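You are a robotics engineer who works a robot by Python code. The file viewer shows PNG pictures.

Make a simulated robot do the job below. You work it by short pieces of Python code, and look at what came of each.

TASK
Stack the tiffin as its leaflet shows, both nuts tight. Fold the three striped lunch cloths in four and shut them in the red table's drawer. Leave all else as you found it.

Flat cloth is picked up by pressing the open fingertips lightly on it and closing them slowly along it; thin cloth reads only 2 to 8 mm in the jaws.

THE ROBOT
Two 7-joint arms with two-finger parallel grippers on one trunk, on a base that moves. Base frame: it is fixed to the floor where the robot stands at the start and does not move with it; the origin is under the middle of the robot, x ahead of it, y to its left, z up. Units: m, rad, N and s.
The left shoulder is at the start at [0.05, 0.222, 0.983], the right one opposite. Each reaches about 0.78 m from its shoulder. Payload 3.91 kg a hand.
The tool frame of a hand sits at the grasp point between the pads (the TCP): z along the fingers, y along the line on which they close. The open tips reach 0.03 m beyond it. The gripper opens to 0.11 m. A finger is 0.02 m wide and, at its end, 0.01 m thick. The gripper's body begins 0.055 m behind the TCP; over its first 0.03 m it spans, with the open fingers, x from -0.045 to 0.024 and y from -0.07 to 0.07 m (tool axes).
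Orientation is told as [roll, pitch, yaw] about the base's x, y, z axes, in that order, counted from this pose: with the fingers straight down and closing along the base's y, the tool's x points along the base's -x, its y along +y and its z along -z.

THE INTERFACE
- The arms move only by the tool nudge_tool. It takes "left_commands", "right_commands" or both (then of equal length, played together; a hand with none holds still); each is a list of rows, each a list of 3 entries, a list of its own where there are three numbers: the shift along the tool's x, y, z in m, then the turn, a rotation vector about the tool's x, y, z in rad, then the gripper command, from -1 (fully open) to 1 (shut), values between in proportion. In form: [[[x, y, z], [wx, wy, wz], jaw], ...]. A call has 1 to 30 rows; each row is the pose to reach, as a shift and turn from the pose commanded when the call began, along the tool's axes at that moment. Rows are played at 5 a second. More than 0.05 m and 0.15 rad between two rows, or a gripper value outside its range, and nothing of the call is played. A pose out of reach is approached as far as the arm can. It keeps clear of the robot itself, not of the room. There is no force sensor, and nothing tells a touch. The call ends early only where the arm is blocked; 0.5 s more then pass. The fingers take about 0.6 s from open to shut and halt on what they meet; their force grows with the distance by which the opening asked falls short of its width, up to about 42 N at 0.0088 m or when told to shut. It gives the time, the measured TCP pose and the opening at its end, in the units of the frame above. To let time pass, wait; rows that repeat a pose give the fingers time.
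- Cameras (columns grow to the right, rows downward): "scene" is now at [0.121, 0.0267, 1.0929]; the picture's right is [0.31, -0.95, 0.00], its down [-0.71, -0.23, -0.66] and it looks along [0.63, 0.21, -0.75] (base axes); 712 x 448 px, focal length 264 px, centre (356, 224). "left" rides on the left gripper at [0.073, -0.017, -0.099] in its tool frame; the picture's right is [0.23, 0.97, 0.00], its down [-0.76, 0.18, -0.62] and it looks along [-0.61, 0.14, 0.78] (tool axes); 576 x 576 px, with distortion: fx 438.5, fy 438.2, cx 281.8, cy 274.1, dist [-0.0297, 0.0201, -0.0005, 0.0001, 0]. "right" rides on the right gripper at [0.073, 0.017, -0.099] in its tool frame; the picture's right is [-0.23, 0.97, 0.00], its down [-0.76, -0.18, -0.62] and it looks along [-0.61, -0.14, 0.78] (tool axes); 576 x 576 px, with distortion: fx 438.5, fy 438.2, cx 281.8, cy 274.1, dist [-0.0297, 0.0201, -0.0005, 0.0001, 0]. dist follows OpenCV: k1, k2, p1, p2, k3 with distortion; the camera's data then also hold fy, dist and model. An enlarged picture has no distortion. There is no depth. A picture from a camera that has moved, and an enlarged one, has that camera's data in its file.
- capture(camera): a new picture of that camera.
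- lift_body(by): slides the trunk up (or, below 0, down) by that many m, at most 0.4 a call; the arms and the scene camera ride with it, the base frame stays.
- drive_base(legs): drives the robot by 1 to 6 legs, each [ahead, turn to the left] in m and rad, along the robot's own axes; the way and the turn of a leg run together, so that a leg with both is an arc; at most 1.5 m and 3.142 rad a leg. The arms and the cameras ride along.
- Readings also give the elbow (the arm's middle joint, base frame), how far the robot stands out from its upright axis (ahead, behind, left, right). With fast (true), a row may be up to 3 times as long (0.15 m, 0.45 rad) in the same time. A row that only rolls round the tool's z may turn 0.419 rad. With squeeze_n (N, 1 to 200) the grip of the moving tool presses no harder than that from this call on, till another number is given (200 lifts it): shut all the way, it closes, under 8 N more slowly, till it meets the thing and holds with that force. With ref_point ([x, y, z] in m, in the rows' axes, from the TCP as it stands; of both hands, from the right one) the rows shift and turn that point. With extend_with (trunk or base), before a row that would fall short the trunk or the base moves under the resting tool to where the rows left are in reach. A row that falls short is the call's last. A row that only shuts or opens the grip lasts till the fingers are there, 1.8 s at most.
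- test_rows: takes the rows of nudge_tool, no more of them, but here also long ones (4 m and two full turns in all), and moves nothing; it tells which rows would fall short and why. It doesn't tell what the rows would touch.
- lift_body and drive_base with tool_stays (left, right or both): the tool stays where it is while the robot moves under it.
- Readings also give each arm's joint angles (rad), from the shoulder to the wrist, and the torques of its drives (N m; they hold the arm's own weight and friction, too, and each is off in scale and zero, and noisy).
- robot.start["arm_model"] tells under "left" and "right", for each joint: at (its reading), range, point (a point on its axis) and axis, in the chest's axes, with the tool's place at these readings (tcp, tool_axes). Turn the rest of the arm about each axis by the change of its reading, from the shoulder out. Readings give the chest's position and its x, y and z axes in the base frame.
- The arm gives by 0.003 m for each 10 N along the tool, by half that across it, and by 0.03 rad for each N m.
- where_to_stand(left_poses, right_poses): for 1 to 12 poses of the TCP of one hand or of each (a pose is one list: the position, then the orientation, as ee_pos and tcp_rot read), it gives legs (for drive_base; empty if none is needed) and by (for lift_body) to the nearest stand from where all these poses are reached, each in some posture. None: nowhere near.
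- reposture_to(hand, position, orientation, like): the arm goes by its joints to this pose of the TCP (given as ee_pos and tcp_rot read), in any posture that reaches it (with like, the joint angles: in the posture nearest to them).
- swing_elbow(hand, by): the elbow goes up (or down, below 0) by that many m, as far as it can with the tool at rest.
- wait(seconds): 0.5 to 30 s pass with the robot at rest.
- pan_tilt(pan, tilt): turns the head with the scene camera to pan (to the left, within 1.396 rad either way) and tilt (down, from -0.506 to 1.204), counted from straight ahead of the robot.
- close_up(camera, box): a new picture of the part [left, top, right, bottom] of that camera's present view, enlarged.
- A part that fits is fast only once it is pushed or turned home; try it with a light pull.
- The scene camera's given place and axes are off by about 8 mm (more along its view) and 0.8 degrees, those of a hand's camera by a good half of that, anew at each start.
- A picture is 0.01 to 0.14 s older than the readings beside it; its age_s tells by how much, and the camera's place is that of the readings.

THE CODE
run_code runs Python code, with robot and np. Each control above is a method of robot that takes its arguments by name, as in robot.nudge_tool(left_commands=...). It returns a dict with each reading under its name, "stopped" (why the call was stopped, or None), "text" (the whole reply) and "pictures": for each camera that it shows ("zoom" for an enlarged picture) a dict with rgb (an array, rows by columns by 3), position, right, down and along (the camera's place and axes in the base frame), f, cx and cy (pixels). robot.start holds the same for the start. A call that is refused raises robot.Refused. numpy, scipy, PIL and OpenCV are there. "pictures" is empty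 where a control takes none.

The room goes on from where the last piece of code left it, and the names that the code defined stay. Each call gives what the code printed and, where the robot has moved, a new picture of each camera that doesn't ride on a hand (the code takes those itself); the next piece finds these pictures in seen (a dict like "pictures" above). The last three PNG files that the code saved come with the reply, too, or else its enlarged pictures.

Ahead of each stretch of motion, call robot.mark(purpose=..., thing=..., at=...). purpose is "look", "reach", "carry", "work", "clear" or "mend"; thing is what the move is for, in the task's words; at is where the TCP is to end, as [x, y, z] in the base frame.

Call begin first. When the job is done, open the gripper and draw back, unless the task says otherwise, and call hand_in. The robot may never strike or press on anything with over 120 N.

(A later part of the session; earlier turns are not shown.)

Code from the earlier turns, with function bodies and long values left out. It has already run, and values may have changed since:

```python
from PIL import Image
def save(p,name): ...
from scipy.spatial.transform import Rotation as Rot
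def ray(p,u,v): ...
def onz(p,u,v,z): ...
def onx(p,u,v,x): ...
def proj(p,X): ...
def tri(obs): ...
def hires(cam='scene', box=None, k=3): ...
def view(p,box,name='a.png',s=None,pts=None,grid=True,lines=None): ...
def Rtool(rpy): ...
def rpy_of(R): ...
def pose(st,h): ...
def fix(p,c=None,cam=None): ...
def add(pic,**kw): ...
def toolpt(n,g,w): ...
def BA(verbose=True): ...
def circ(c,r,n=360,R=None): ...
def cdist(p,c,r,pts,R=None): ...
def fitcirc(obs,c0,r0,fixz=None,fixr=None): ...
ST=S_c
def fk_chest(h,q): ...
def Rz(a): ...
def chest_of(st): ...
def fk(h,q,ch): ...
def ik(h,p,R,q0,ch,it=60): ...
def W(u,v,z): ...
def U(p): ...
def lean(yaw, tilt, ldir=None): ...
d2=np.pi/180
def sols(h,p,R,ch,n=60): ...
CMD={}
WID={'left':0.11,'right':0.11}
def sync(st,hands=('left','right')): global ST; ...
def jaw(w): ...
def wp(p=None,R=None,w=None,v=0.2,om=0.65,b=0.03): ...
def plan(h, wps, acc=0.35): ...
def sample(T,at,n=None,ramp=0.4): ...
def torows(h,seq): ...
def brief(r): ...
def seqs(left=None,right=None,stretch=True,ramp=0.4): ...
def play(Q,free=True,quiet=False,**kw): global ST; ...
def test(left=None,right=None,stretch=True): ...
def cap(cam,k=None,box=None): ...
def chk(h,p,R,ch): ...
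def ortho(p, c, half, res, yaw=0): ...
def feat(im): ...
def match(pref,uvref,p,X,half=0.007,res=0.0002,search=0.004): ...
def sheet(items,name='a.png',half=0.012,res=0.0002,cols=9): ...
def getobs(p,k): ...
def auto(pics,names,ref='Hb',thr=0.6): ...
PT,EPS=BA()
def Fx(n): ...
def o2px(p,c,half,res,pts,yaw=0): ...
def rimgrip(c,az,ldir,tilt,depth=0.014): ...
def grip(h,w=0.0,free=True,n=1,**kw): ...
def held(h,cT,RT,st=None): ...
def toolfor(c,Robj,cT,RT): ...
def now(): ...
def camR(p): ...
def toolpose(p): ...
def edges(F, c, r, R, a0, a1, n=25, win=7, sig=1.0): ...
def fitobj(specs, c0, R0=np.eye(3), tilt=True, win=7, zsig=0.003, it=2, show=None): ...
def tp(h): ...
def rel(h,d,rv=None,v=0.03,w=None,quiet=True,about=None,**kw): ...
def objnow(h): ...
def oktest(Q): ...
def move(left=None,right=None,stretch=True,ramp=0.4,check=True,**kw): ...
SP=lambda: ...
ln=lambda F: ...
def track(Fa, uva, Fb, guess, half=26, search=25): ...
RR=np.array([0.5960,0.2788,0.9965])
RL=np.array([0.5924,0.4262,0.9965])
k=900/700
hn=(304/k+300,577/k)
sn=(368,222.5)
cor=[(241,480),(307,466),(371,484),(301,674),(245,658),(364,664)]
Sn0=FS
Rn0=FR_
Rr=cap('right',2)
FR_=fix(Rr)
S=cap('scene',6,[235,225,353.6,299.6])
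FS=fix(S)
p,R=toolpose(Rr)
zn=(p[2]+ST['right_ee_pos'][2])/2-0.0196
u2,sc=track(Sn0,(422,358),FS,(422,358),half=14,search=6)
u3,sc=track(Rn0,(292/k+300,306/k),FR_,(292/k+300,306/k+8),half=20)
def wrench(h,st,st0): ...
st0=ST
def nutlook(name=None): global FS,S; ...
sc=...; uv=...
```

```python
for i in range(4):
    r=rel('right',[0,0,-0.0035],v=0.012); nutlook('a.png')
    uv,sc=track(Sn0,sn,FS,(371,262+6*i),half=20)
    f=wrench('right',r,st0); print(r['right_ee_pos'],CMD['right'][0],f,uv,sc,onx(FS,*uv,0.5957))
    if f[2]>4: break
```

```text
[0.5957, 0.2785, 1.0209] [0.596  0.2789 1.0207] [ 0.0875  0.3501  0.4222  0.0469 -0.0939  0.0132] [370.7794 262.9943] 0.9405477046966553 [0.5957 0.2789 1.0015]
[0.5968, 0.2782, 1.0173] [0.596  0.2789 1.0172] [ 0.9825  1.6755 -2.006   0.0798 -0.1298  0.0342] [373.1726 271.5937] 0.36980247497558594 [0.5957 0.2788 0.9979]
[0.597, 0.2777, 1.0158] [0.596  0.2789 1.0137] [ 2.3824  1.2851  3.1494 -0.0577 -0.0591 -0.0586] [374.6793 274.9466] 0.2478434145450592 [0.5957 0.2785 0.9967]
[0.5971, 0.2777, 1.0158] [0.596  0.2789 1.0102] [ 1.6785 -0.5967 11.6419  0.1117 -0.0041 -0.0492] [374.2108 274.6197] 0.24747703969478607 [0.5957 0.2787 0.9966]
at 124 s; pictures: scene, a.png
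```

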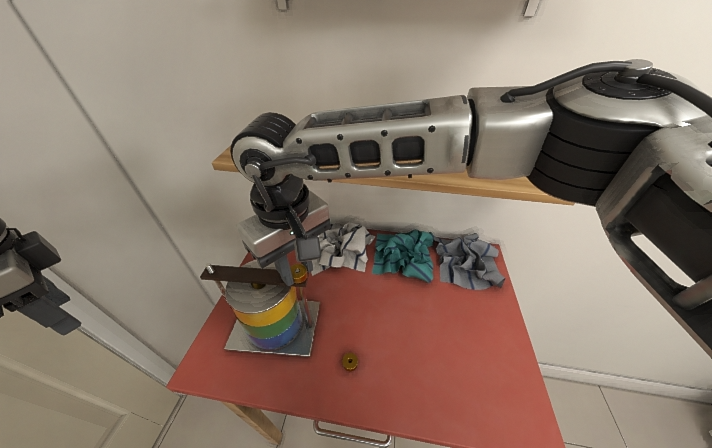

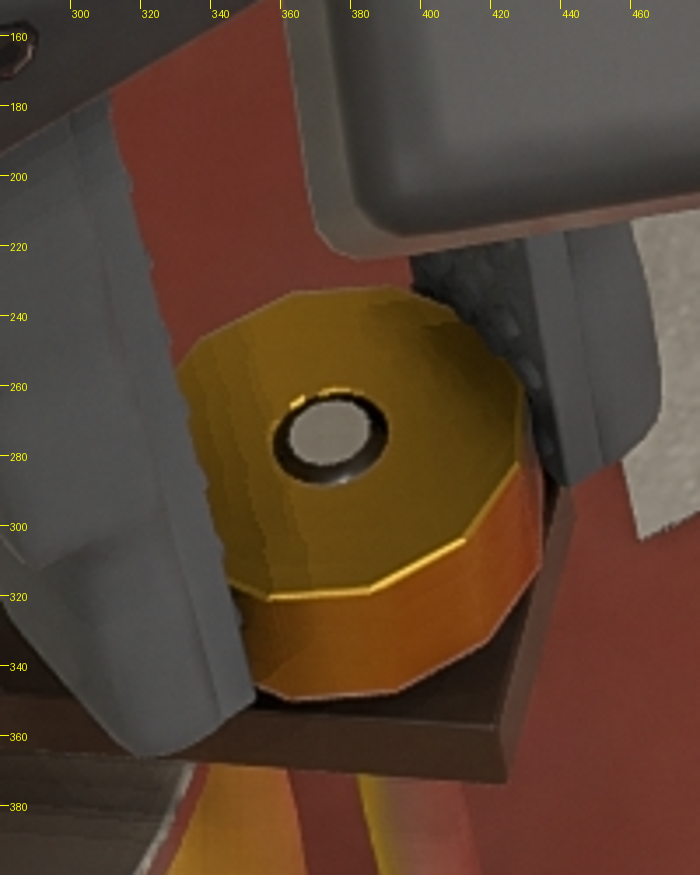

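```python
def spin(h,ang,dz=0.0,off=(0.0007,0),step=0.3,w=None,dxy=(0,0),**kw):
    # roll about the tool's z through the nut's axis; ang>0 is clockwise seen from above
    p0,R0_=CMD[h]; n=max(1,int(np.ceil(abs(ang)/step))); o=np.array([off[0],off[1],0]); Q=[]
    fr=np.r_[0.5,np.ones(n-1),0.5].cumsum()/n if n>2 else np.arange(1,n+1)/n
    for f in fr:
        R=R0_@Rz(ang*f); Q.append((p0+R0_@o-R@o+f*np.array([dxy[0],dxy[1],dz]),R,WID[h] if w is None else w))
    rows=[[(R0_.T@(p-p0)).tolist(),[0,0,float(ang*f)],jaw(w_)] for (p,R,w_),f in zip(Q,fr)]
    global ST
    r=robot.nudge_tool(**{h+'_commands':rows},**kw); ST=r; CMD[h]=Q[-1][:2]; WID[h]=Q[-1][2]
    p,R=pose(r,h); lag=Rot.from_matrix(R.T@CMD[h][1]).as_rotvec()
    print('spin',round(ang,2),'t',r['clock'],r['stopped'],'p',p,'err',np.round((p-CMD[h][0])*1000,1),'lag',np.round(lag,3),'q7',r[h+'_joint angles'][6],'tau7',r[h+'_joint torques'][6],'w',r[h+'_grip_width'])
    if 'short' in r['text'] or r['stopped']: print(r['text'])
    return r
Splate=cap('scene',6,[215,290,333.6,364.6]); Splate0=fix(Splate)
def platecheck():
    F=fix(cap('scene',6,[215,290,333.6,364.6])); out=[]
    for X in (PT['pFL'],PT['pFR']):
        u0=proj(Splate0,X); uv,sc=track(Splate0,u0,F,u0,half=16,search=30); out.append(np.round((onz(F,*uv,X[2])-onz(Splate0,*u0,X[2]))[:2]*1000,1).tolist()+[round(sc,2)])
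    return out
r=spin('right',1.5,dz=0.002); print(wrench('right',r,st0),platecheck())
nutlook('a.png'); Rr=cap('right',2); view(Rr,[400,200,720,560],'b.png',s=2.5)
```

```text
spin 1.5 t 125.4 None p [0.5976 0.2778 1.0151] err [ 1.5 -0.2  2.9] lag [-0.     0.008  0.006] q7 -0.983 tau7 0.04 w 0.0268
[ 0.1318 -0.6323  8.1725 -0.0157 -0.1599  0.0363] [[0.0, 0.1, 0.99], [0.1, 0.1, 0.98]]
at 125 s; pictures: scene, a.png, b.png
```

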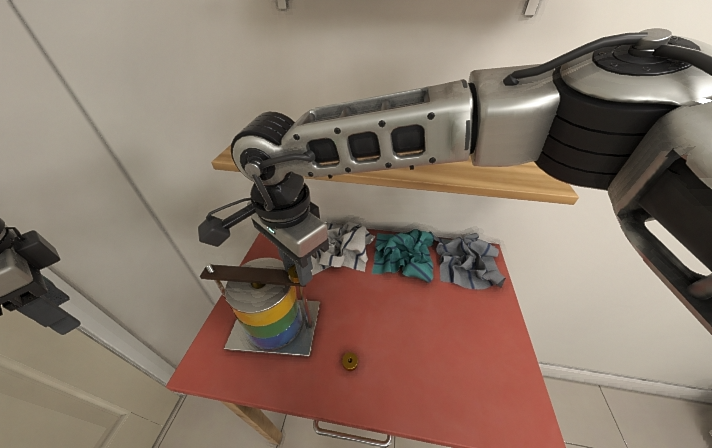

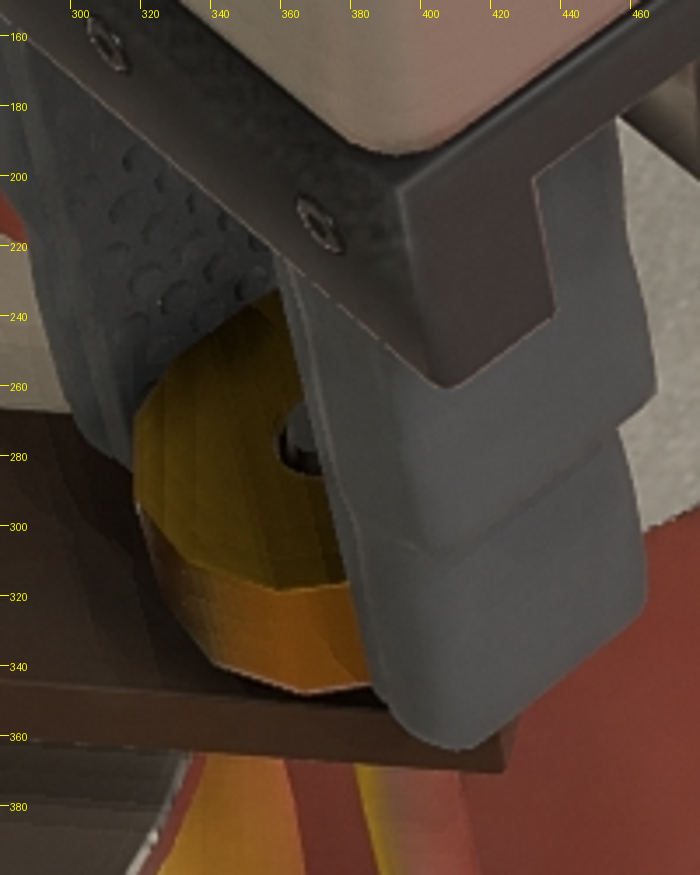

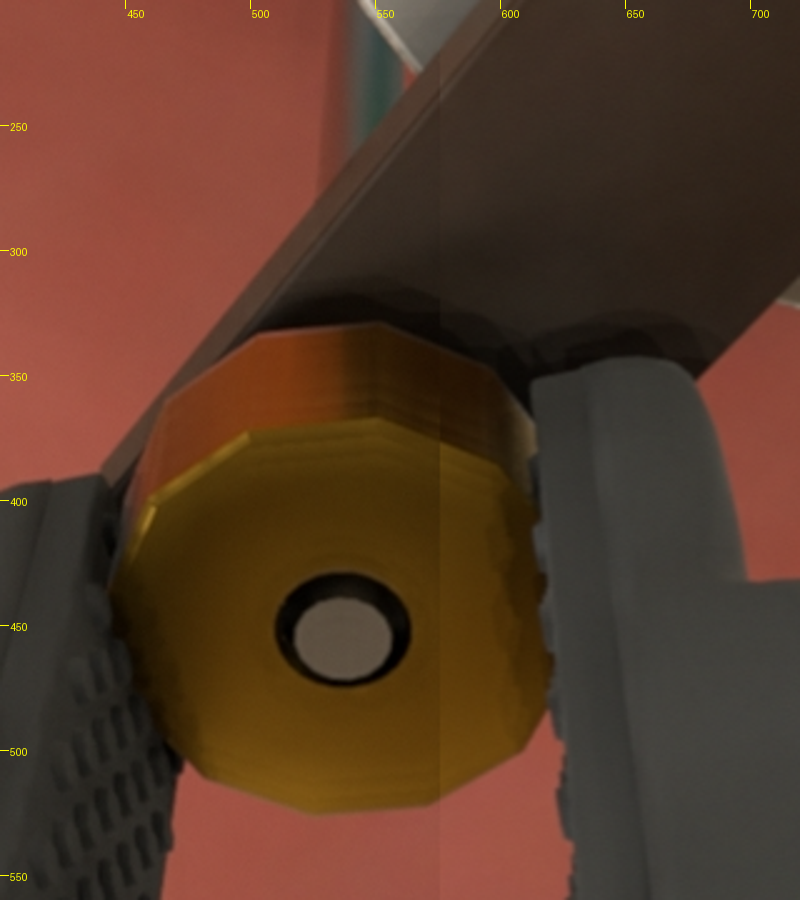

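```python
def tipview(h,name):
    box=[220,175,316,271] if h=='right' else [248,166,344,262]
    Z=robot.close_up(camera=h,box=box)['pictures']['zoom']; save(Z,name); return Z
Z=tipview('right','a.png')
r=spin('right',1.9,dz=-0.0003); print(wrench('right',r,st0),platecheck()); Z=tipview('right','b.png')
if abs(r['right_joint torques'][6])<0.15:
    r=spin('right',1.9,dz=-0.0005); print(wrench('right',r,st0),platecheck()); Z=tipview('right','c.png')
```

```text
spin 1.9 t 127.3 None p [0.5955 0.2776 1.0153] err [ 0.5 -0.4  3.4] lag [ 0.007 -0.002  0.002] q7 0.892 tau7 0.03 w 0.0268
[-1.3081 -2.2413  8.3029 -0.0642 -0.414   0.0379] [[-0.1, -0.1, 0.99], [-0.0, -0.1, 0.98]]
spin 1.9 t 129.2 None p [0.595  0.2795 1.0159] err [-0.4  0.4  4.5] lag [ 0.001 -0.003  0.005] q7 2.69 tau7 0.07 w 0.0268
[-4.8546  2.1241  8.6369 -0.3944 -0.8602  0.1032] [[0.1, -0.1, 0.99], [0.0, -0.1, 0.99]]
at 129 s; pictures: scene, a.png, b.png, c.png
```

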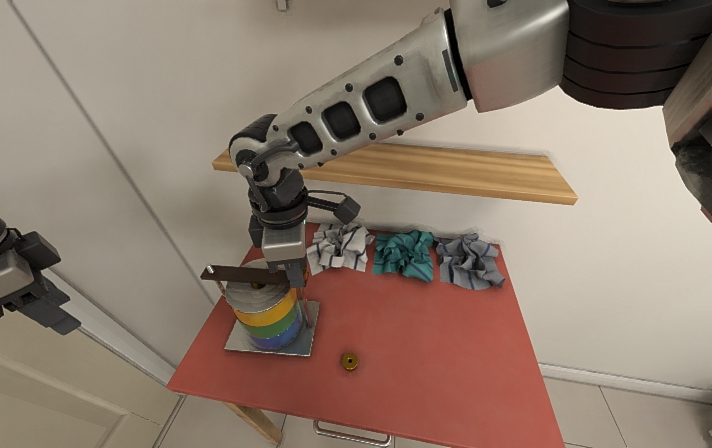

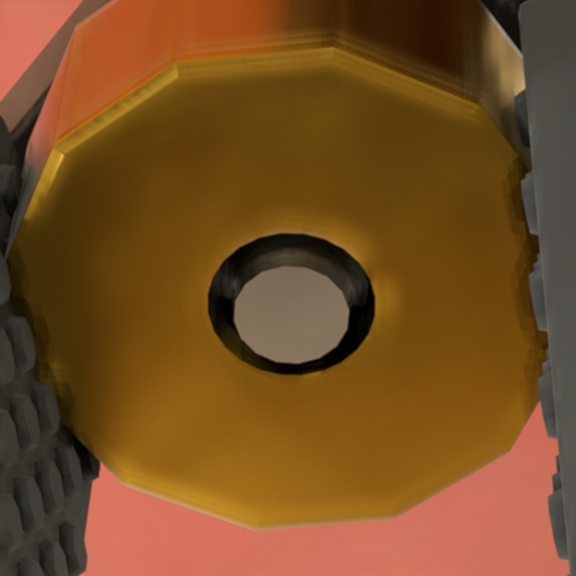

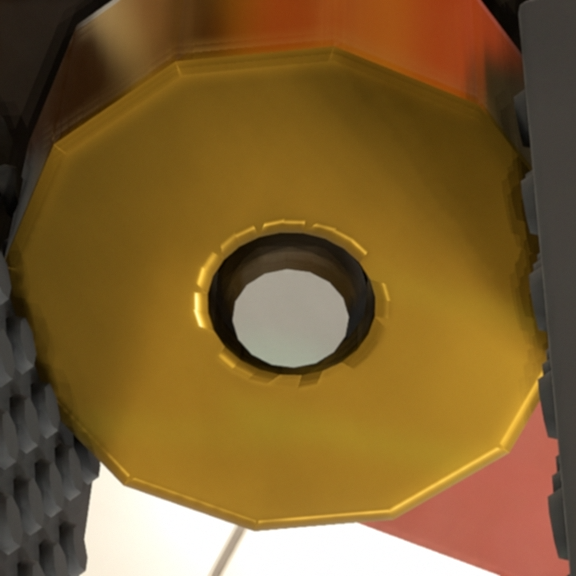

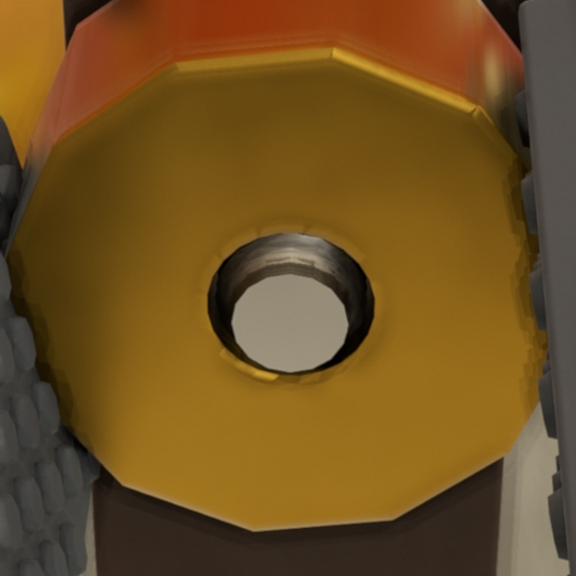

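```python
def rewind(h,ang,dz=0.0):
    p0,R0_=CMD[h]
    play({h:[(p0+[0,0,dz],R0_,0.042)]*2},free=False,quiet=True)
    spin(h,-ang,step=0.41)
    r=grip(h,0.0,free=False,quiet=True); print('grip',r[h+'_grip_width'],r[h+'_ee_pos']); return r
r=rewind('right',5.236,dz=0.003); st1=r
r=spin('right',5.236,dz=-0.0012,step=0.4); print(wrench('right',r,st1),platecheck()); Z=tipview('right','a.png')
```

```text
spin -5.24 t 132.9 None p [0.5952 0.2794 1.0162] err [-0.8  0.5  1.8] lag [-0.001 -0.003  0.005] q7 -2.407 tau7 0.02 w 0.042
grip 0.0288 [0.5971, 0.2783, 1.0138]
spin 5.24 t 136.9 None p [0.5956 0.279  1.0149] err [ 0.2 -0.1  1.7] lag [-0.004 -0.002 -0.001] q7 2.716 tau7 0.0 w 0.0288
[-2.7659  2.5323  2.7098 -0.286  -0.7124  0.0365] [[-0.0, 0.0, 0.99], [-0.1, 0.0, 0.99]]
at 137 s; pictures: scene, a.png
```

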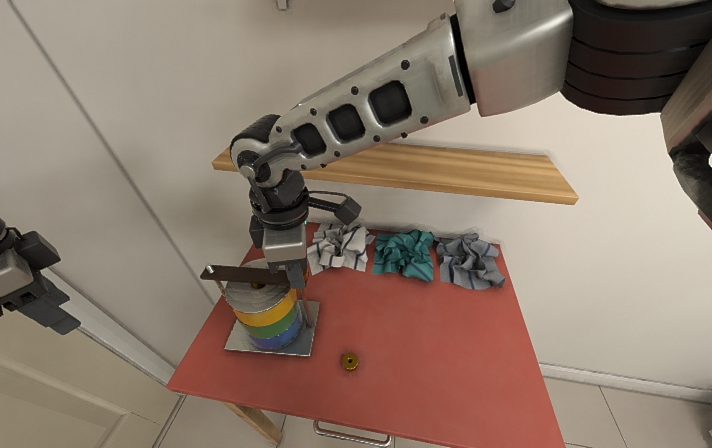

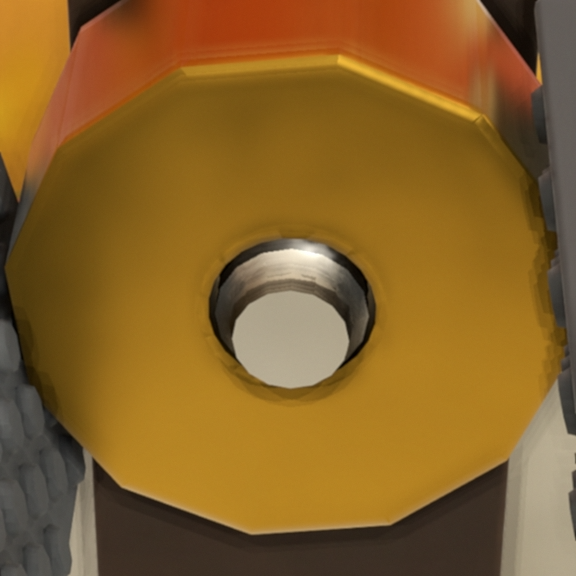

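```python
def spinrows(h,ang,n,dz=0.0,off=(0.0007,0),w=None):
    p0,R0_=CMD[h]; o=np.array([off[0],off[1],0]); fr=np.r_[0.5,np.ones(n-2),0.5].cumsum()/(n-1); w=WID[h] if w is None else w; rows=[]
    for f in fr:
        R=R0_@Rz(ang*f); p=p0+R0_@o-R@o+f*np.array([0,0,dz]); rows.append([(R0_.T@(p-p0)).tolist(),[0,0,float(ang*f)],jaw(w)])
    return rows,(p,R)
def rodgrip(rod,az,z=0.875,tilt=60*d2):
    R=lean(az-np.pi,tilt); tip=np.array([rod[0],rod[1],z])-0.0065*np.array([np.cos(az),np.sin(az),0])
    return tip-0.03*R[:,2],R
ph,Rh=rodgrip(RL,92*d2); print(ph)
robot.mark(purpose='reach',thing='tiffin frame (steady it by the left rod)',at=ph.tolist())
play({'right':[(CMD['right'][0]+[0,0,0.001],CMD['right'][1],0.042)]*2},free=False,quiet=True)
CMD['left']=pose(ST,'left')
Q=seqs(left=[wp([0.585,0.56,0.93],lean(-1.45,0.85),0.03,b=0.04),wp(ph+[0,0.035,0.008],Rh,0.024,v=0.1)]); n=len(Q['left']); print(n,oktest(Q))
if n<14: Q={'left':sample(*plan('left',[wp([0.585,0.56,0.93],lean(-1.45,0.85),0.03,b=0.04),wp(ph+[0,0.035,0.008],Rh,0.024,v=0.1)]),n=14)}; n=14
assert 'short' not in oktest(Q)
rr,fin=spinrows('right',-5.236,n)
r=robot.nudge_tool(left_commands=torows('left',Q['left']),right_commands=rr); ST=r; CMD['right']=fin; CMD['left']=pose(r,'left'); WID['left']=0.024; print(brief(r))
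L=cap('left',2); FL_=fix(L)
view(L,[0,0,1152,850],'a.png',lines=[proj(FL_,[[*RL[:2],0.806],[*RL[:2],0.96]]).tolist()])
nutlook('b.png')
```

```text
[0.5917 0.4457 0.89  ]
16 every row is in reach
t=141.2 stopped=None
 left p=[0.5916 0.4798 0.8963] rpy=[-0.006 -1.044 -1.532] w=0.0255 q=[ 0.98  1.1  -1.51  1.26  2.61 -1.21 -1.98] elbow=[0.34 0.65 1.14]
 right p=[0.5959 0.2791 1.0149] rpy=[ 0.009 -0.004  0.782] w=0.0426 q=[ 1.68 -0.03 -1.76  1.43 -1.43  1.39 -2.4 ] elbow=[ 0.56 -0.01  1.25]
at 141 s; pictures: scene, a.png, b.png
```

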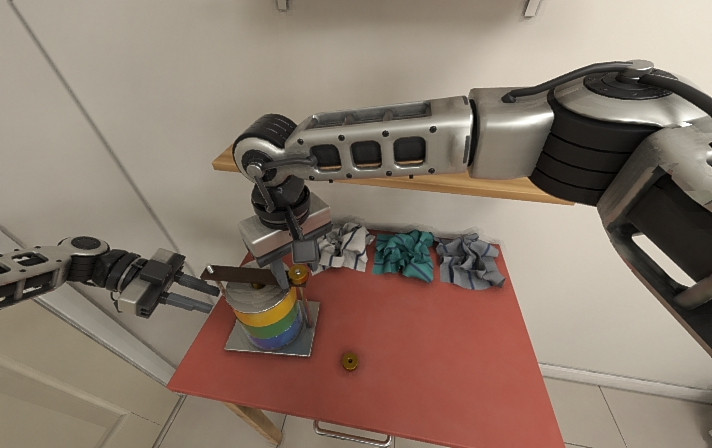

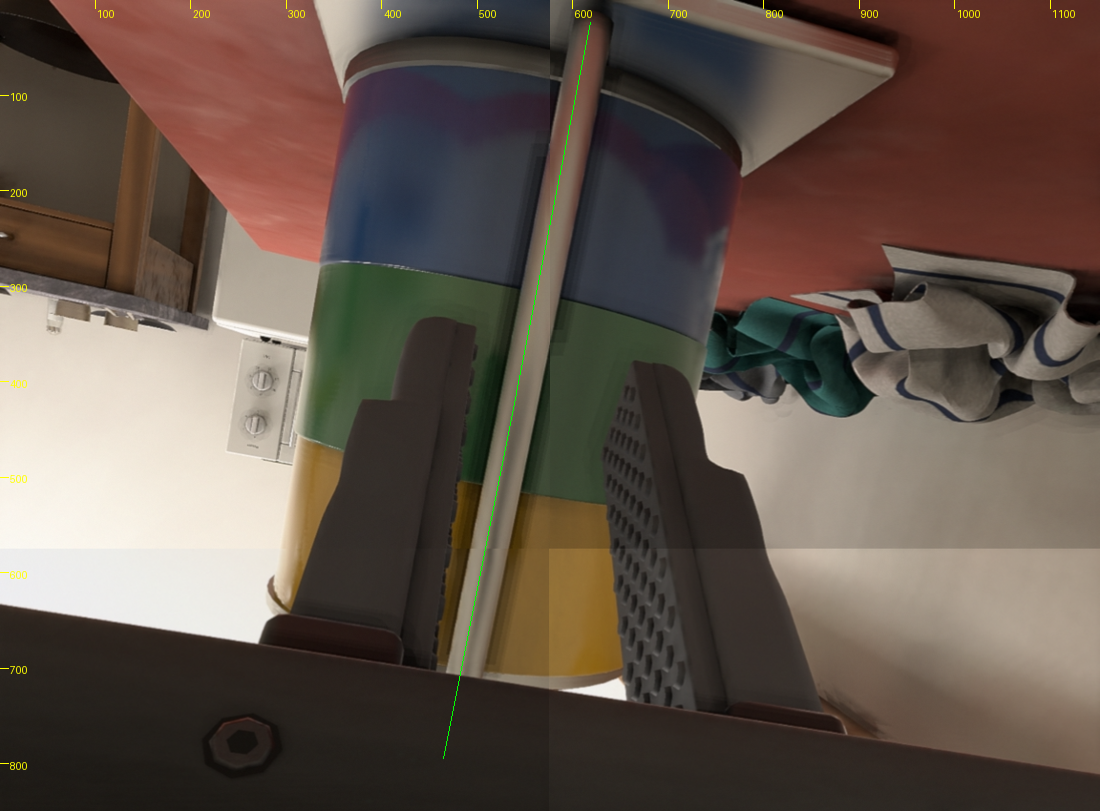

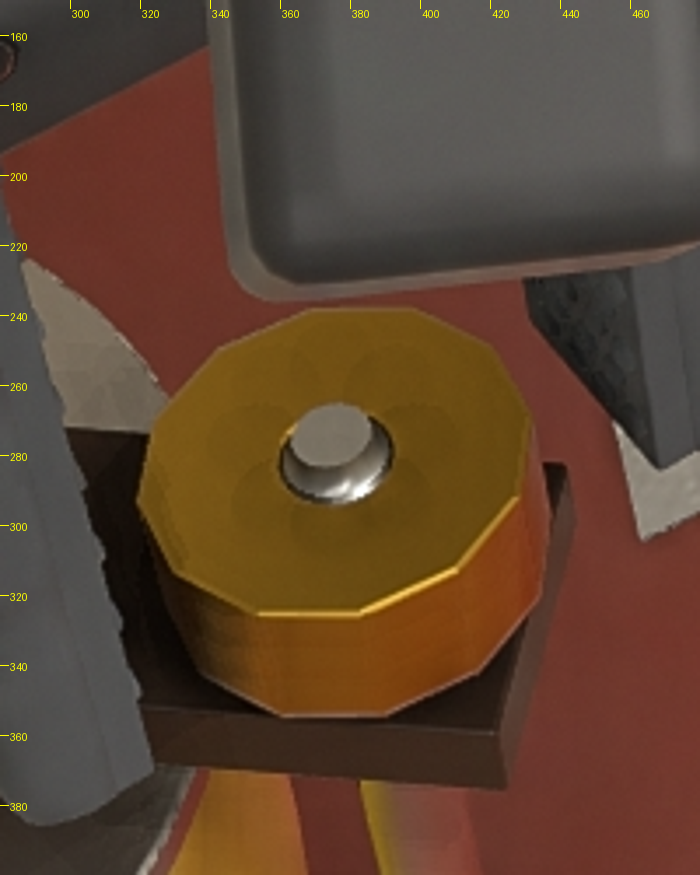

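```python
r=move(left=[wp(ph,Rh,v=0.06)],quiet=True)
r=play({'left':[(*CMD['left'],0.0)],'right':[(*CMD['right'],0.0)]},free=False); st1=r
print(platecheck())
robot.mark(purpose='work',thing='far nut on the right rod',at=[RR[0],RR[1],1.012])
def runnut(h,steps,lim=0.2):
    done=0
    for a in steps:
        r=spin(h,a,dz=-a*0.0002,step=0.4); done+=a
        if abs(r[h+'_joint torques'][6])>lim or r['stopped']: break
    return done
done=runnut('right',[2.6,1.32,1.316]); print(done,platecheck()); Z=tipview('right','a.png')
```

```text
left rows 1 err mm [-0.3 -0.1 -0.1] mrad [-1. -2.  2.]
right rows 1 err mm [-0.   0.   0.6] mrad [1. 4. 0.]
t=143.4 stopped=None
 left p=[0.5912 0.4463 0.8909] rpy=[-0.005 -1.044 -1.531] w=0.0076 q=[ 0.96  1.08 -1.51  1.35  2.58 -1.11 -1.93] elbow=[0.34 0.65 1.13]
 right p=[0.596  0.2789 1.0148] rpy=[ 0.007 -0.002  0.784] w=0.0287 q=[ 1.68 -0.03 -1.76  1.43 -1.43  1.4  -2.4 ] elbow=[ 0.56 -0.01  1.25]
[[-0.0, 0.1, 0.76], [-0.3, 0.0, 0.99]]
spin 2.6 t 145.4 None p [0.5954 0.279  1.0141] err [0.  1.3 0.4] lag [ 0.006 -0.    -0.002] q7 0.185 tau7 0.0 w 0.0287
spin 1.32 t 146.7 None p [0.5953 0.2792 1.0138] err [0.5 0.8 0.4] lag [ 0.005 -0.001 -0.001] q7 1.468 tau7 0.02 w 0.0287
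spin 1.32 t 148.0 None p [0.5949 0.2782 1.0126] err [-0.5 -0.9 -0.6] lag [-0.003 -0.002 -0.   ] q7 2.719 tau7 0.04 w 0.0284
5.236 [[0.1, 0.0, 0.78], [-0.3, 0.0, 0.98]]
at 148 s; pictures: scene, a.png
```

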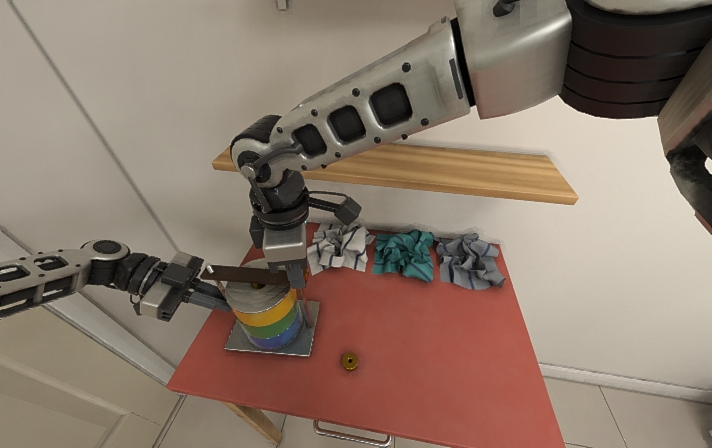

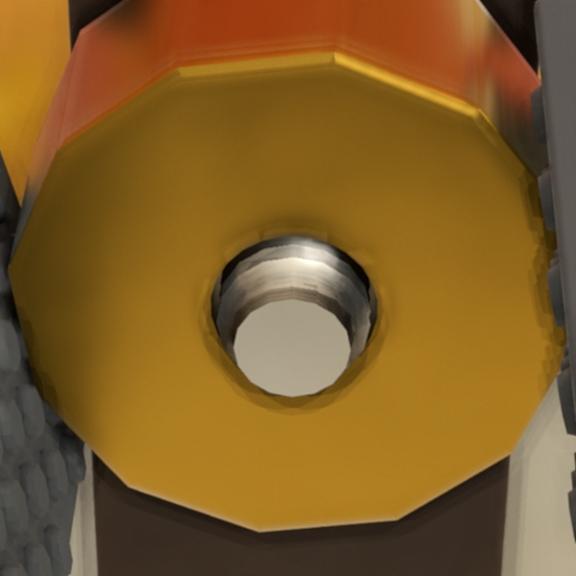

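```python
r=rewind('right',5.236); st1=r
nutlook('b.png')
done=runnut('right',[1.05,0.84,0.84,0.84,0.83,0.836]); print(done,platecheck()); Z=tipview('right','a.png')
```

```text
spin -5.24 t 151.9 None p [0.5958 0.2781 1.0143] err [-0.2 -0.8  1.1] lag [0.004 0.001 0.004] q7 -2.407 tau7 -0.01 w 0.0426
grip 0.027 [0.5959, 0.278, 1.0143]
spin 1.05 t 153.8 None p [0.5962 0.2775 1.0131] err [-0.  -0.7  0.2] lag [-0.001  0.003 -0.004] q7 -1.349 tau7 0.06 w 0.027
spin 0.84 t 154.9 None p [0.5958 0.2771 1.013 ] err [-0.1 -0.6  0.2] lag [0.002 0.003 0.001] q7 -0.518 tau7 -0.01 w 0.027
spin 0.84 t 156.0 None p [0.5962 0.2775 1.0137] err [ 0.9 -0.2  1.1] lag [ 0.004 -0.001 -0.005] q7 0.318 tau7 0.01 w 0.027
spin 0.84 t 157.1 None p [0.5948 0.2783 1.0127] err [-0.1  0.2  0.3] lag [ 0.006 -0.003 -0.004] q7 1.143 tau7 0.06 w 0.027
spin 0.83 t 158.4 None p [0.5943 0.279  1.0129] err [-0.6  0.3  0.6] lag [ 0.004 -0.004 -0.002] q7 1.936 tau7 0.04 w 0.027
spin 0.84 t 159.5 None p [0.5948 0.2794 1.0127] err [-0.6  0.3  0.6] lag [-0.001 -0.003  0.005] q7 2.721 tau7 0.05 w 0.027
5.236 [[0.0, 0.1, 0.79], [-0.3, 0.1, 0.97]]
at 159 s; pictures: scene, b.png, a.png
```

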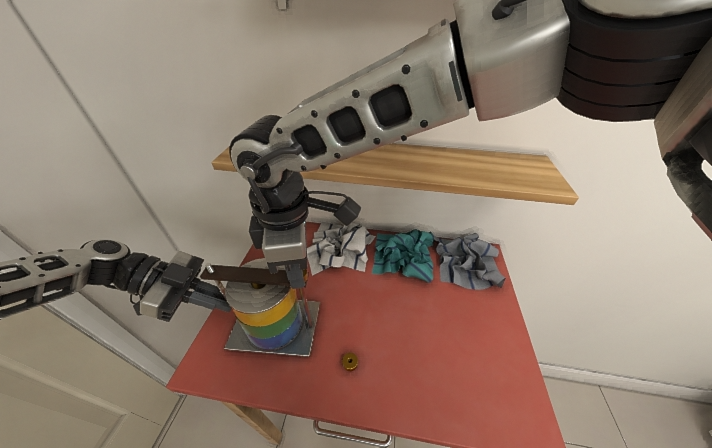

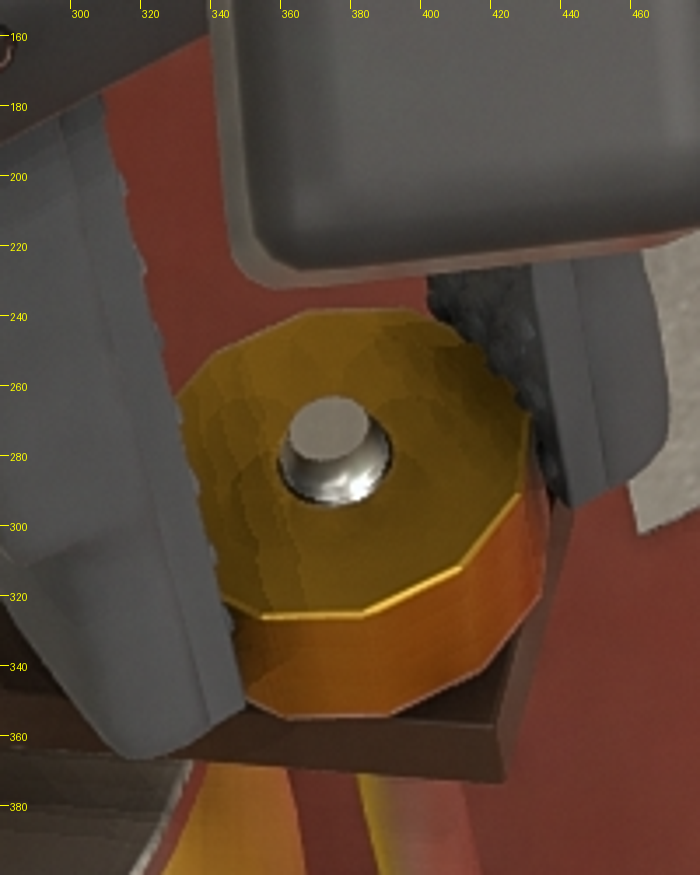

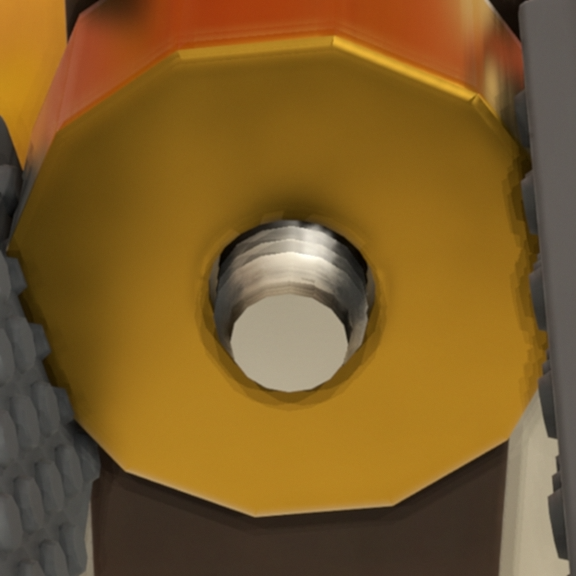

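```python
r=rewind('right',5.236); st1=r
nutlook('b.png')
done=runnut('right',[0.7,0.7,0.7,0.78,0.78,0.78,0.796]); print(done,platecheck()); Z=tipview('right','a.png')
```

```text
spin -5.24 t 163.4 None p [0.5945 0.2791 1.0131] err [-1.5  0.2  1. ] lag [0.002 0.004 0.005] q7 -2.4 tau7 -0.04 w 0.0417
grip 0.0286 [0.5962, 0.2777, 1.0132]
spin 0.7 t 164.7 None p [0.5962 0.2777 1.0131] err [-0.  -0.7  1.1] lag [0.001 0.001 0.   ] q7 -1.7 tau7 0.0 w 0.0286
spin 0.7 t 165.5 None p [0.5961 0.2778 1.013 ] err [-0.  -0.2  1.2] lag [-0.     0.005  0.004] q7 -1.007 tau7 0.08 w 0.0285
spin 0.7 t 166.3 None p [0.5961 0.2777 1.0128] err [0.4 0.  1.1] lag [0.    0.002 0.001] q7 -0.309 tau7 0.08 w 0.0285
spin 0.78 t 167.1 None p [0.5954 0.2792 1.0117] err [0.2 1.4 0.2] lag [ 0.004  0.001 -0.   ] q7 0.457 tau7 0.04 w 0.0285
spin 0.78 t 167.9 None p [0.5954 0.2792 1.0115] err [0.5 1.  0.1] lag [ 0.002 -0.001  0.005] q7 1.218 tau7 0.07 w 0.0285
spin 0.78 t 168.7 None p [0.5954 0.2792 1.0114] err [0.5 0.5 0.2] lag [-0.    -0.003  0.005] q7 1.976 tau7 0.05 w 0.0285
spin 0.8 t 169.6 None p [0.5954 0.2792 1.0112] err [0.  0.1 0.1] lag [-0.003 -0.001  0.002] q7 2.737 tau7 0.05 w 0.0285
5.236000000000001 [[0.1, 0.2, 0.78], [-0.3, 0.1, 0.98]]
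at 170 s; pictures: scene, b.png, a.png
```

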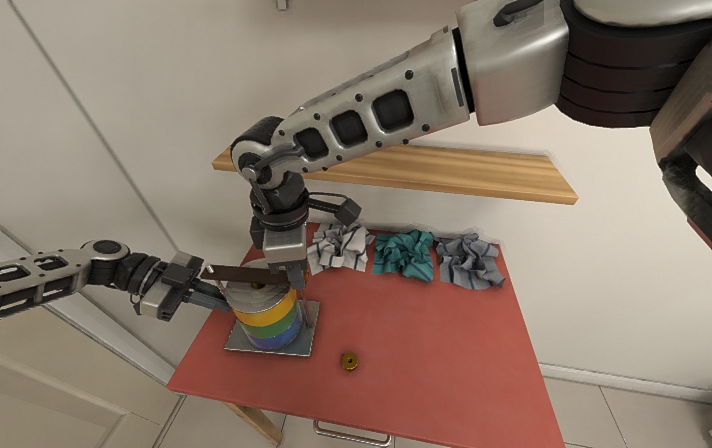

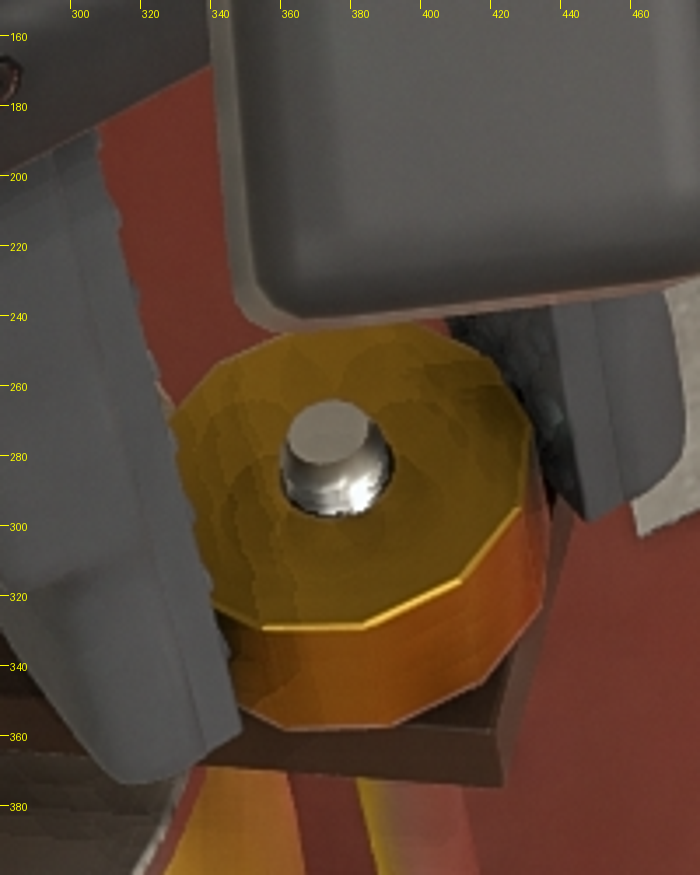

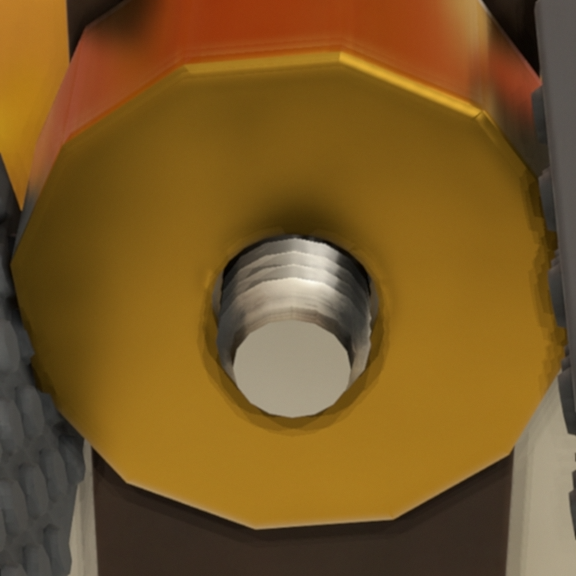

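```python
S=cap('scene',6,[195,225,313.6,374]); view(S,[0,150,712,450],'a.png',s=1.6)
L=cap('left',2); view(L,[0,0,1152,850],'b.png')
Rr=cap('right',2); view(Rr,[0,0,1152,850],'c.png')
```

```text
at 170 s; pictures: a.png, b.png, c.png
```

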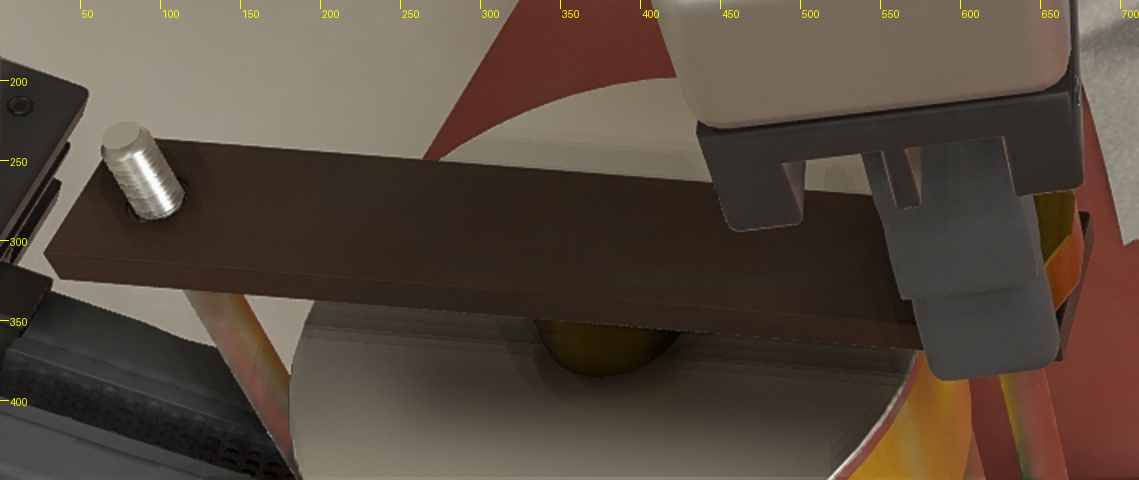

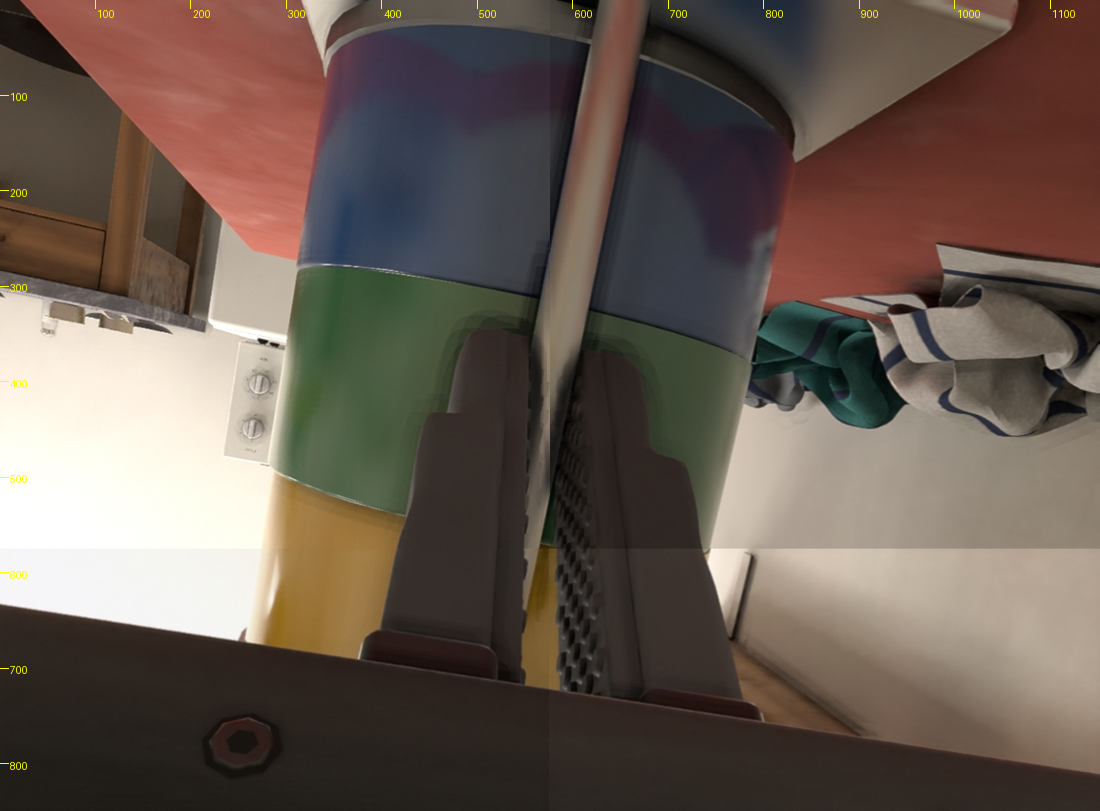

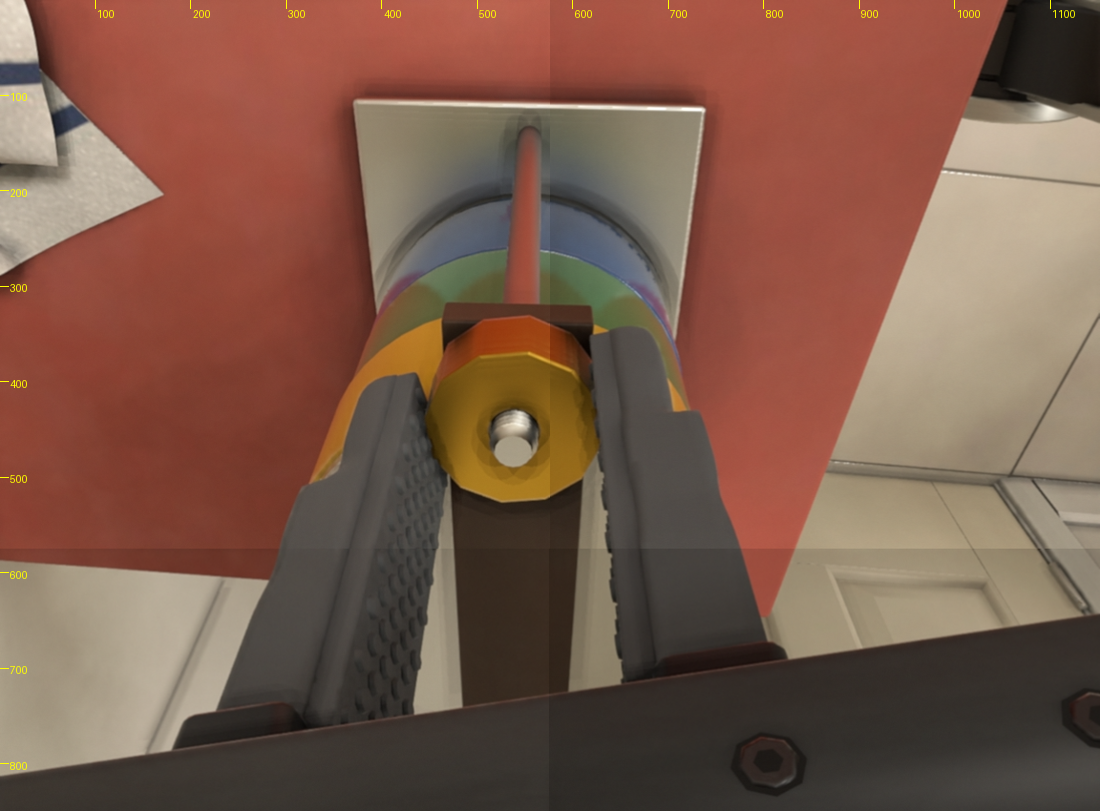

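```python
import os,glob
fs=sorted(glob.glob('*zoom*'),key=os.path.getmtime); print(len(fs),fs[-3:],os.listdir('.')[:10])
import json
im=Image.open(fs[-1]); print(im.info)
cand=[]
for f in fs:
    im=Image.open(f)
    if im.size==(712,448): cand.append((f,im.info))
print(len(cand))
for f,i in cand[-45:]: print(f,str(i)[:260])
```

```text
0 [] ['now.json', '.link', '.new', 'a.png', '.mark', 'c.png', '.shown', 'printed.txt', 'pics', 'b.png']
Traceback (most recent call last):
  File "code70", line 5, in <module>
    im=Image.open(fs[-1]); print(im.info)
                  ~~^^^^
IndexError: list index out of range
at 170 s; pictures: none, as the robot has not moved
```

```python
fs=sorted(glob.glob('pics/*'),key=os.path.getmtime); print(len(fs),fs[-3:])
print(Image.open(fs[-1]).info)
```

```text
790 ['pics/031_zoom.png', 'pics/389_scene.png', 'pics/123_zoom.png']
{}
at 170 s; pictures: none, as the robot has not moved
```

```python
fs=sorted(glob.glob('pics/*zoom*'),key=lambda f:int(os.path.basename(f).split('_')[0]))
cur=S['rgb'][:448].astype(float); sc=[]
for f in fs[-260:]:
    im=np.array(Image.open(f).convert('RGB'))
    if im.shape==(448,712,3): sc.append((np.abs(im[220:440,60:420]-cur[220:440,60:420]).mean(),f))
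sc.sort(); print(sc[:6])
old_=np.array(Image.open([f for s_,f in sc[:4] if s_>1.0][0]).convert('RGB'))
A=np.concatenate([np.concatenate([im[215:345,10:190],im[255:385,540:712]],1) for im in (old_,S['rgb'])],0)
A=(255*(A/255.)**0.6).astype(np.uint8)
Image.fromarray(A).resize((A.shape[1]*3,A.shape[0]*3),Image.BICUBIC).save('a.png')
```

```text
Traceback (most recent call last):
  File "code72", line 5, in <module>
    im=np.array(Image.open(f).convert('RGB'))
                ~~~~~~~~~~^^^
PIL.UnidentifiedImageError: cannot identify image file 'pics/268_zoom.json'
at 170 s; pictures: none, as the robot has not moved
```

```python
fs=[f for f in fs if f.endswith('.png')]; sc=[]
for f in fs[-200:]:
    im=np.array(Image.open(f).convert('RGB'))
    if im.shape==(448,712,3): sc.append((np.abs(im[220:440,60:420]-cur[220:440,60:420]).mean(),f))
sc.sort(); print(sc[:6])
fo=[f for s_,f in sc[:4] if s_>1.0][0]
old_=np.array(Image.open(fo).convert('RGB')); print(open(fo.replace('.png','.json')).read(),{k:v for k,v in S.items() if k not in('rgb','st')})
A=np.concatenate([np.concatenate([im[215:345,10:190],im[255:385,540:712]],1) for im in (old_,S['rgb'])],0)
A=(255*(A/255.)**0.6).astype(np.uint8)
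Image.fromarray(A).resize((A.shape[1]*3,A.shape[0]*3),Image.BICUBIC).save('a.png')
```

```text
[(np.float64(0.0), 'pics/511_zoom.png'), (np.float64(14.579751683501684), 'pics/397_zoom.png'), (np.float64(28.38890993265993), 'pics/386_zoom.png'), (np.float64(29.01888468013468), 'pics/380_zoom.png'), (np.float64(30.421266835016834), 'pics/443_zoom.png'), (np.float64(31.286860269360268), 'pics/410_zoom.png')]
{"position": [0.3325, 0.1688, 1.3401], "right": [0.0844, -0.9964, 0.0], "down": [-0.68, -0.0576, -0.731], "along": [0.7284, 0.0617, -0.6824], "f": 1580.8, "cx": 965.6, "cy": -6.0, "age_s": 0.082} {'position': array([0.3324, 0.1686, 1.3397]), 'right': array([ 0.0845, -0.9964, -0.0002]), 'down': array([-0.6799, -0.0575, -0.7311]), 'along': array([ 0.7285,  0.0619, -0.6823]), 'f': 1580.8, 'cx': 965.6, 'cy': -6.0, 'age_s': 0.075, 'cam': 'scene'}
at 170 s; pictures: a.png
```

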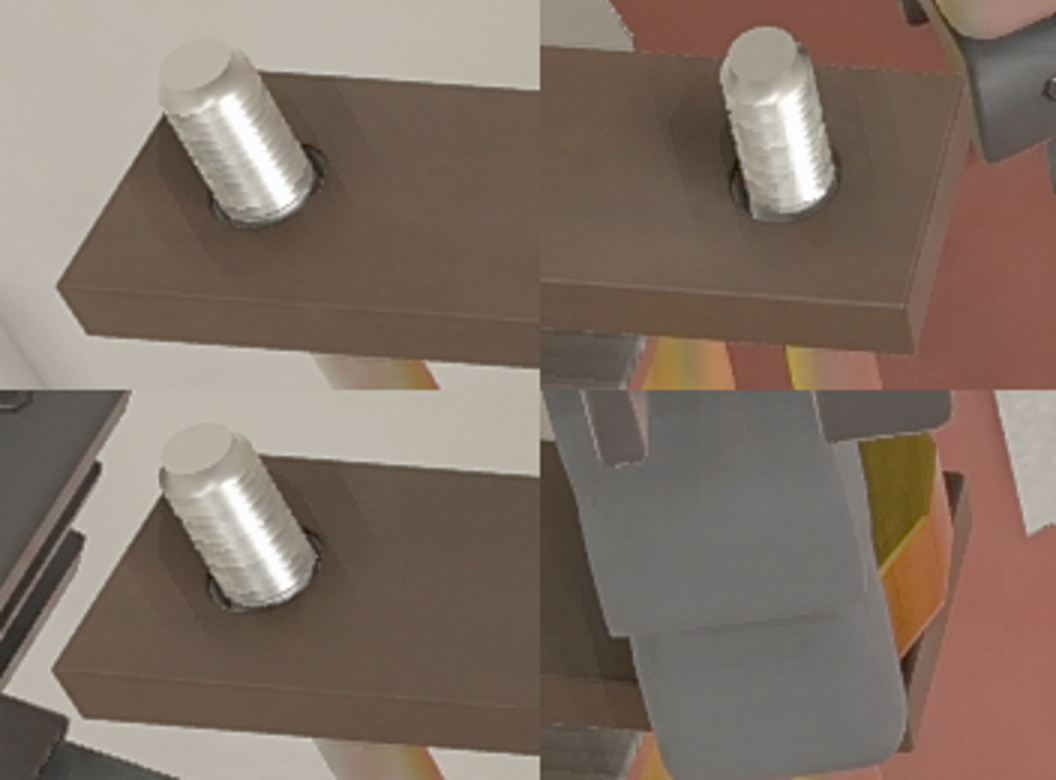

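```python
Sbar0=fix(S)
def barcheck():
    F=fix(cap('scene',6,[195,225,313.6,299.6]))
    a,s1=track(Sbar0,(76,235),F,(76,235),half=14,search=10); b,s2=track(Sbar0,(33,314),F,(33,314),half=14,search=12)
    return np.round((b-[33,314])-(a-[76,235]),1),np.round(a-[76,235],1),round(s1,2),round(s2,2)
r=rewind('right',5.236); st1=r
nutlook('b.png')
done=0
for a in [0.7,0.7,0.7,0.7,0.8,0.8,0.836]:
    r=spin('right',a,dz=-a*0.0002,step=0.4); done+=a; bc=barcheck(); print('   ',bc)
    if abs(r['right_joint torques'][6])>0.2 or r['stopped'] or (bc[0][1]<-1.2 and min(bc[2:])>0.8): break
print(done,platecheck()); Z=tipview('right','a.png')
```

```text
spin -5.24 t 173.7 None p [0.5957 0.2774 1.0106] err [-0.3 -1.5 -0.5] lag [0.001 0.002 0.001] q7 -2.398 tau7 -0.03 w 0.0415
grip 0.0285 [0.5957, 0.2774, 1.0107]
spin 0.7 t 175.0 None p [0.5956 0.2774 1.0106] err [-0.6 -1.  -0.3] lag [-0.001  0.005  0.002] q7 -1.698 tau7 0.03 w 0.0285
    (array([-0.5, -0.6]), array([2.4, 3.9]), 0.96, 0.99)
spin 0.7 t 175.8 None p [0.5957 0.2773 1.0104] err [-0.4 -0.7 -0.4] lag [-0.     0.002  0.001] q7 -1.007 tau7 0.07 w 0.0285
    (array([-0.6, -0.7]), array([1.4, 2.8]), 0.91, 0.99)
spin 0.7 t 176.7 None p [0.5955 0.2773 1.0103] err [-0.2 -0.4 -0.3] lag [ 0.     0.003 -0.006] q7 -0.3 tau7 0.05 w 0.0285
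    (array([-1.3, -0.9]), array([1.6, 2.9]), 0.93, 0.99)
spin 0.7 t 177.6 None p [0.5954 0.2771 1.0102] err [ 0.2 -0.6 -0.3] lag [ 0.005 -0.004 -0.001] q7 0.387 tau7 0.06 w 0.0285
    (array([-1.8, -0.8]), array([1.6, 1.1]), 0.92, 0.97)
spin 0.8 t 178.4 None p [0.5962 0.2782 1.0109] err [1.3 0.  0.6] lag [ 0.008 -0.003  0.001] q7 1.171 tau7 0.06 w 0.0285
    (array([-1.9, -1. ]), array([1.5, 2. ]), 0.89, 0.95)
spin 0.8 t 179.2 None p [0.5962 0.2783 1.0107] err [ 1.3 -0.4  0.5] lag [ 0.005 -0.006 -0.002] q7 1.951 tau7 0.05 w 0.0285
    (array([-2.3, -1.2]), array([1.5, 1.9]), 0.88, 0.94)
spin 0.84 t 180.4 None p [0.5964 0.2784 1.0105] err [ 1.  -0.7  0.5] lag [-0.003 -0.002 -0.001] q7 2.738 tau7 0.04 w 0.0285
    (array([-2.9, -1.3]), array([1., 2.]), 0.87, 0.92)
5.236 [[0.1, 0.2, 0.78], [-0.4, 0.2, 0.98]]
at 180 s; pictures: scene, b.png, a.png
```

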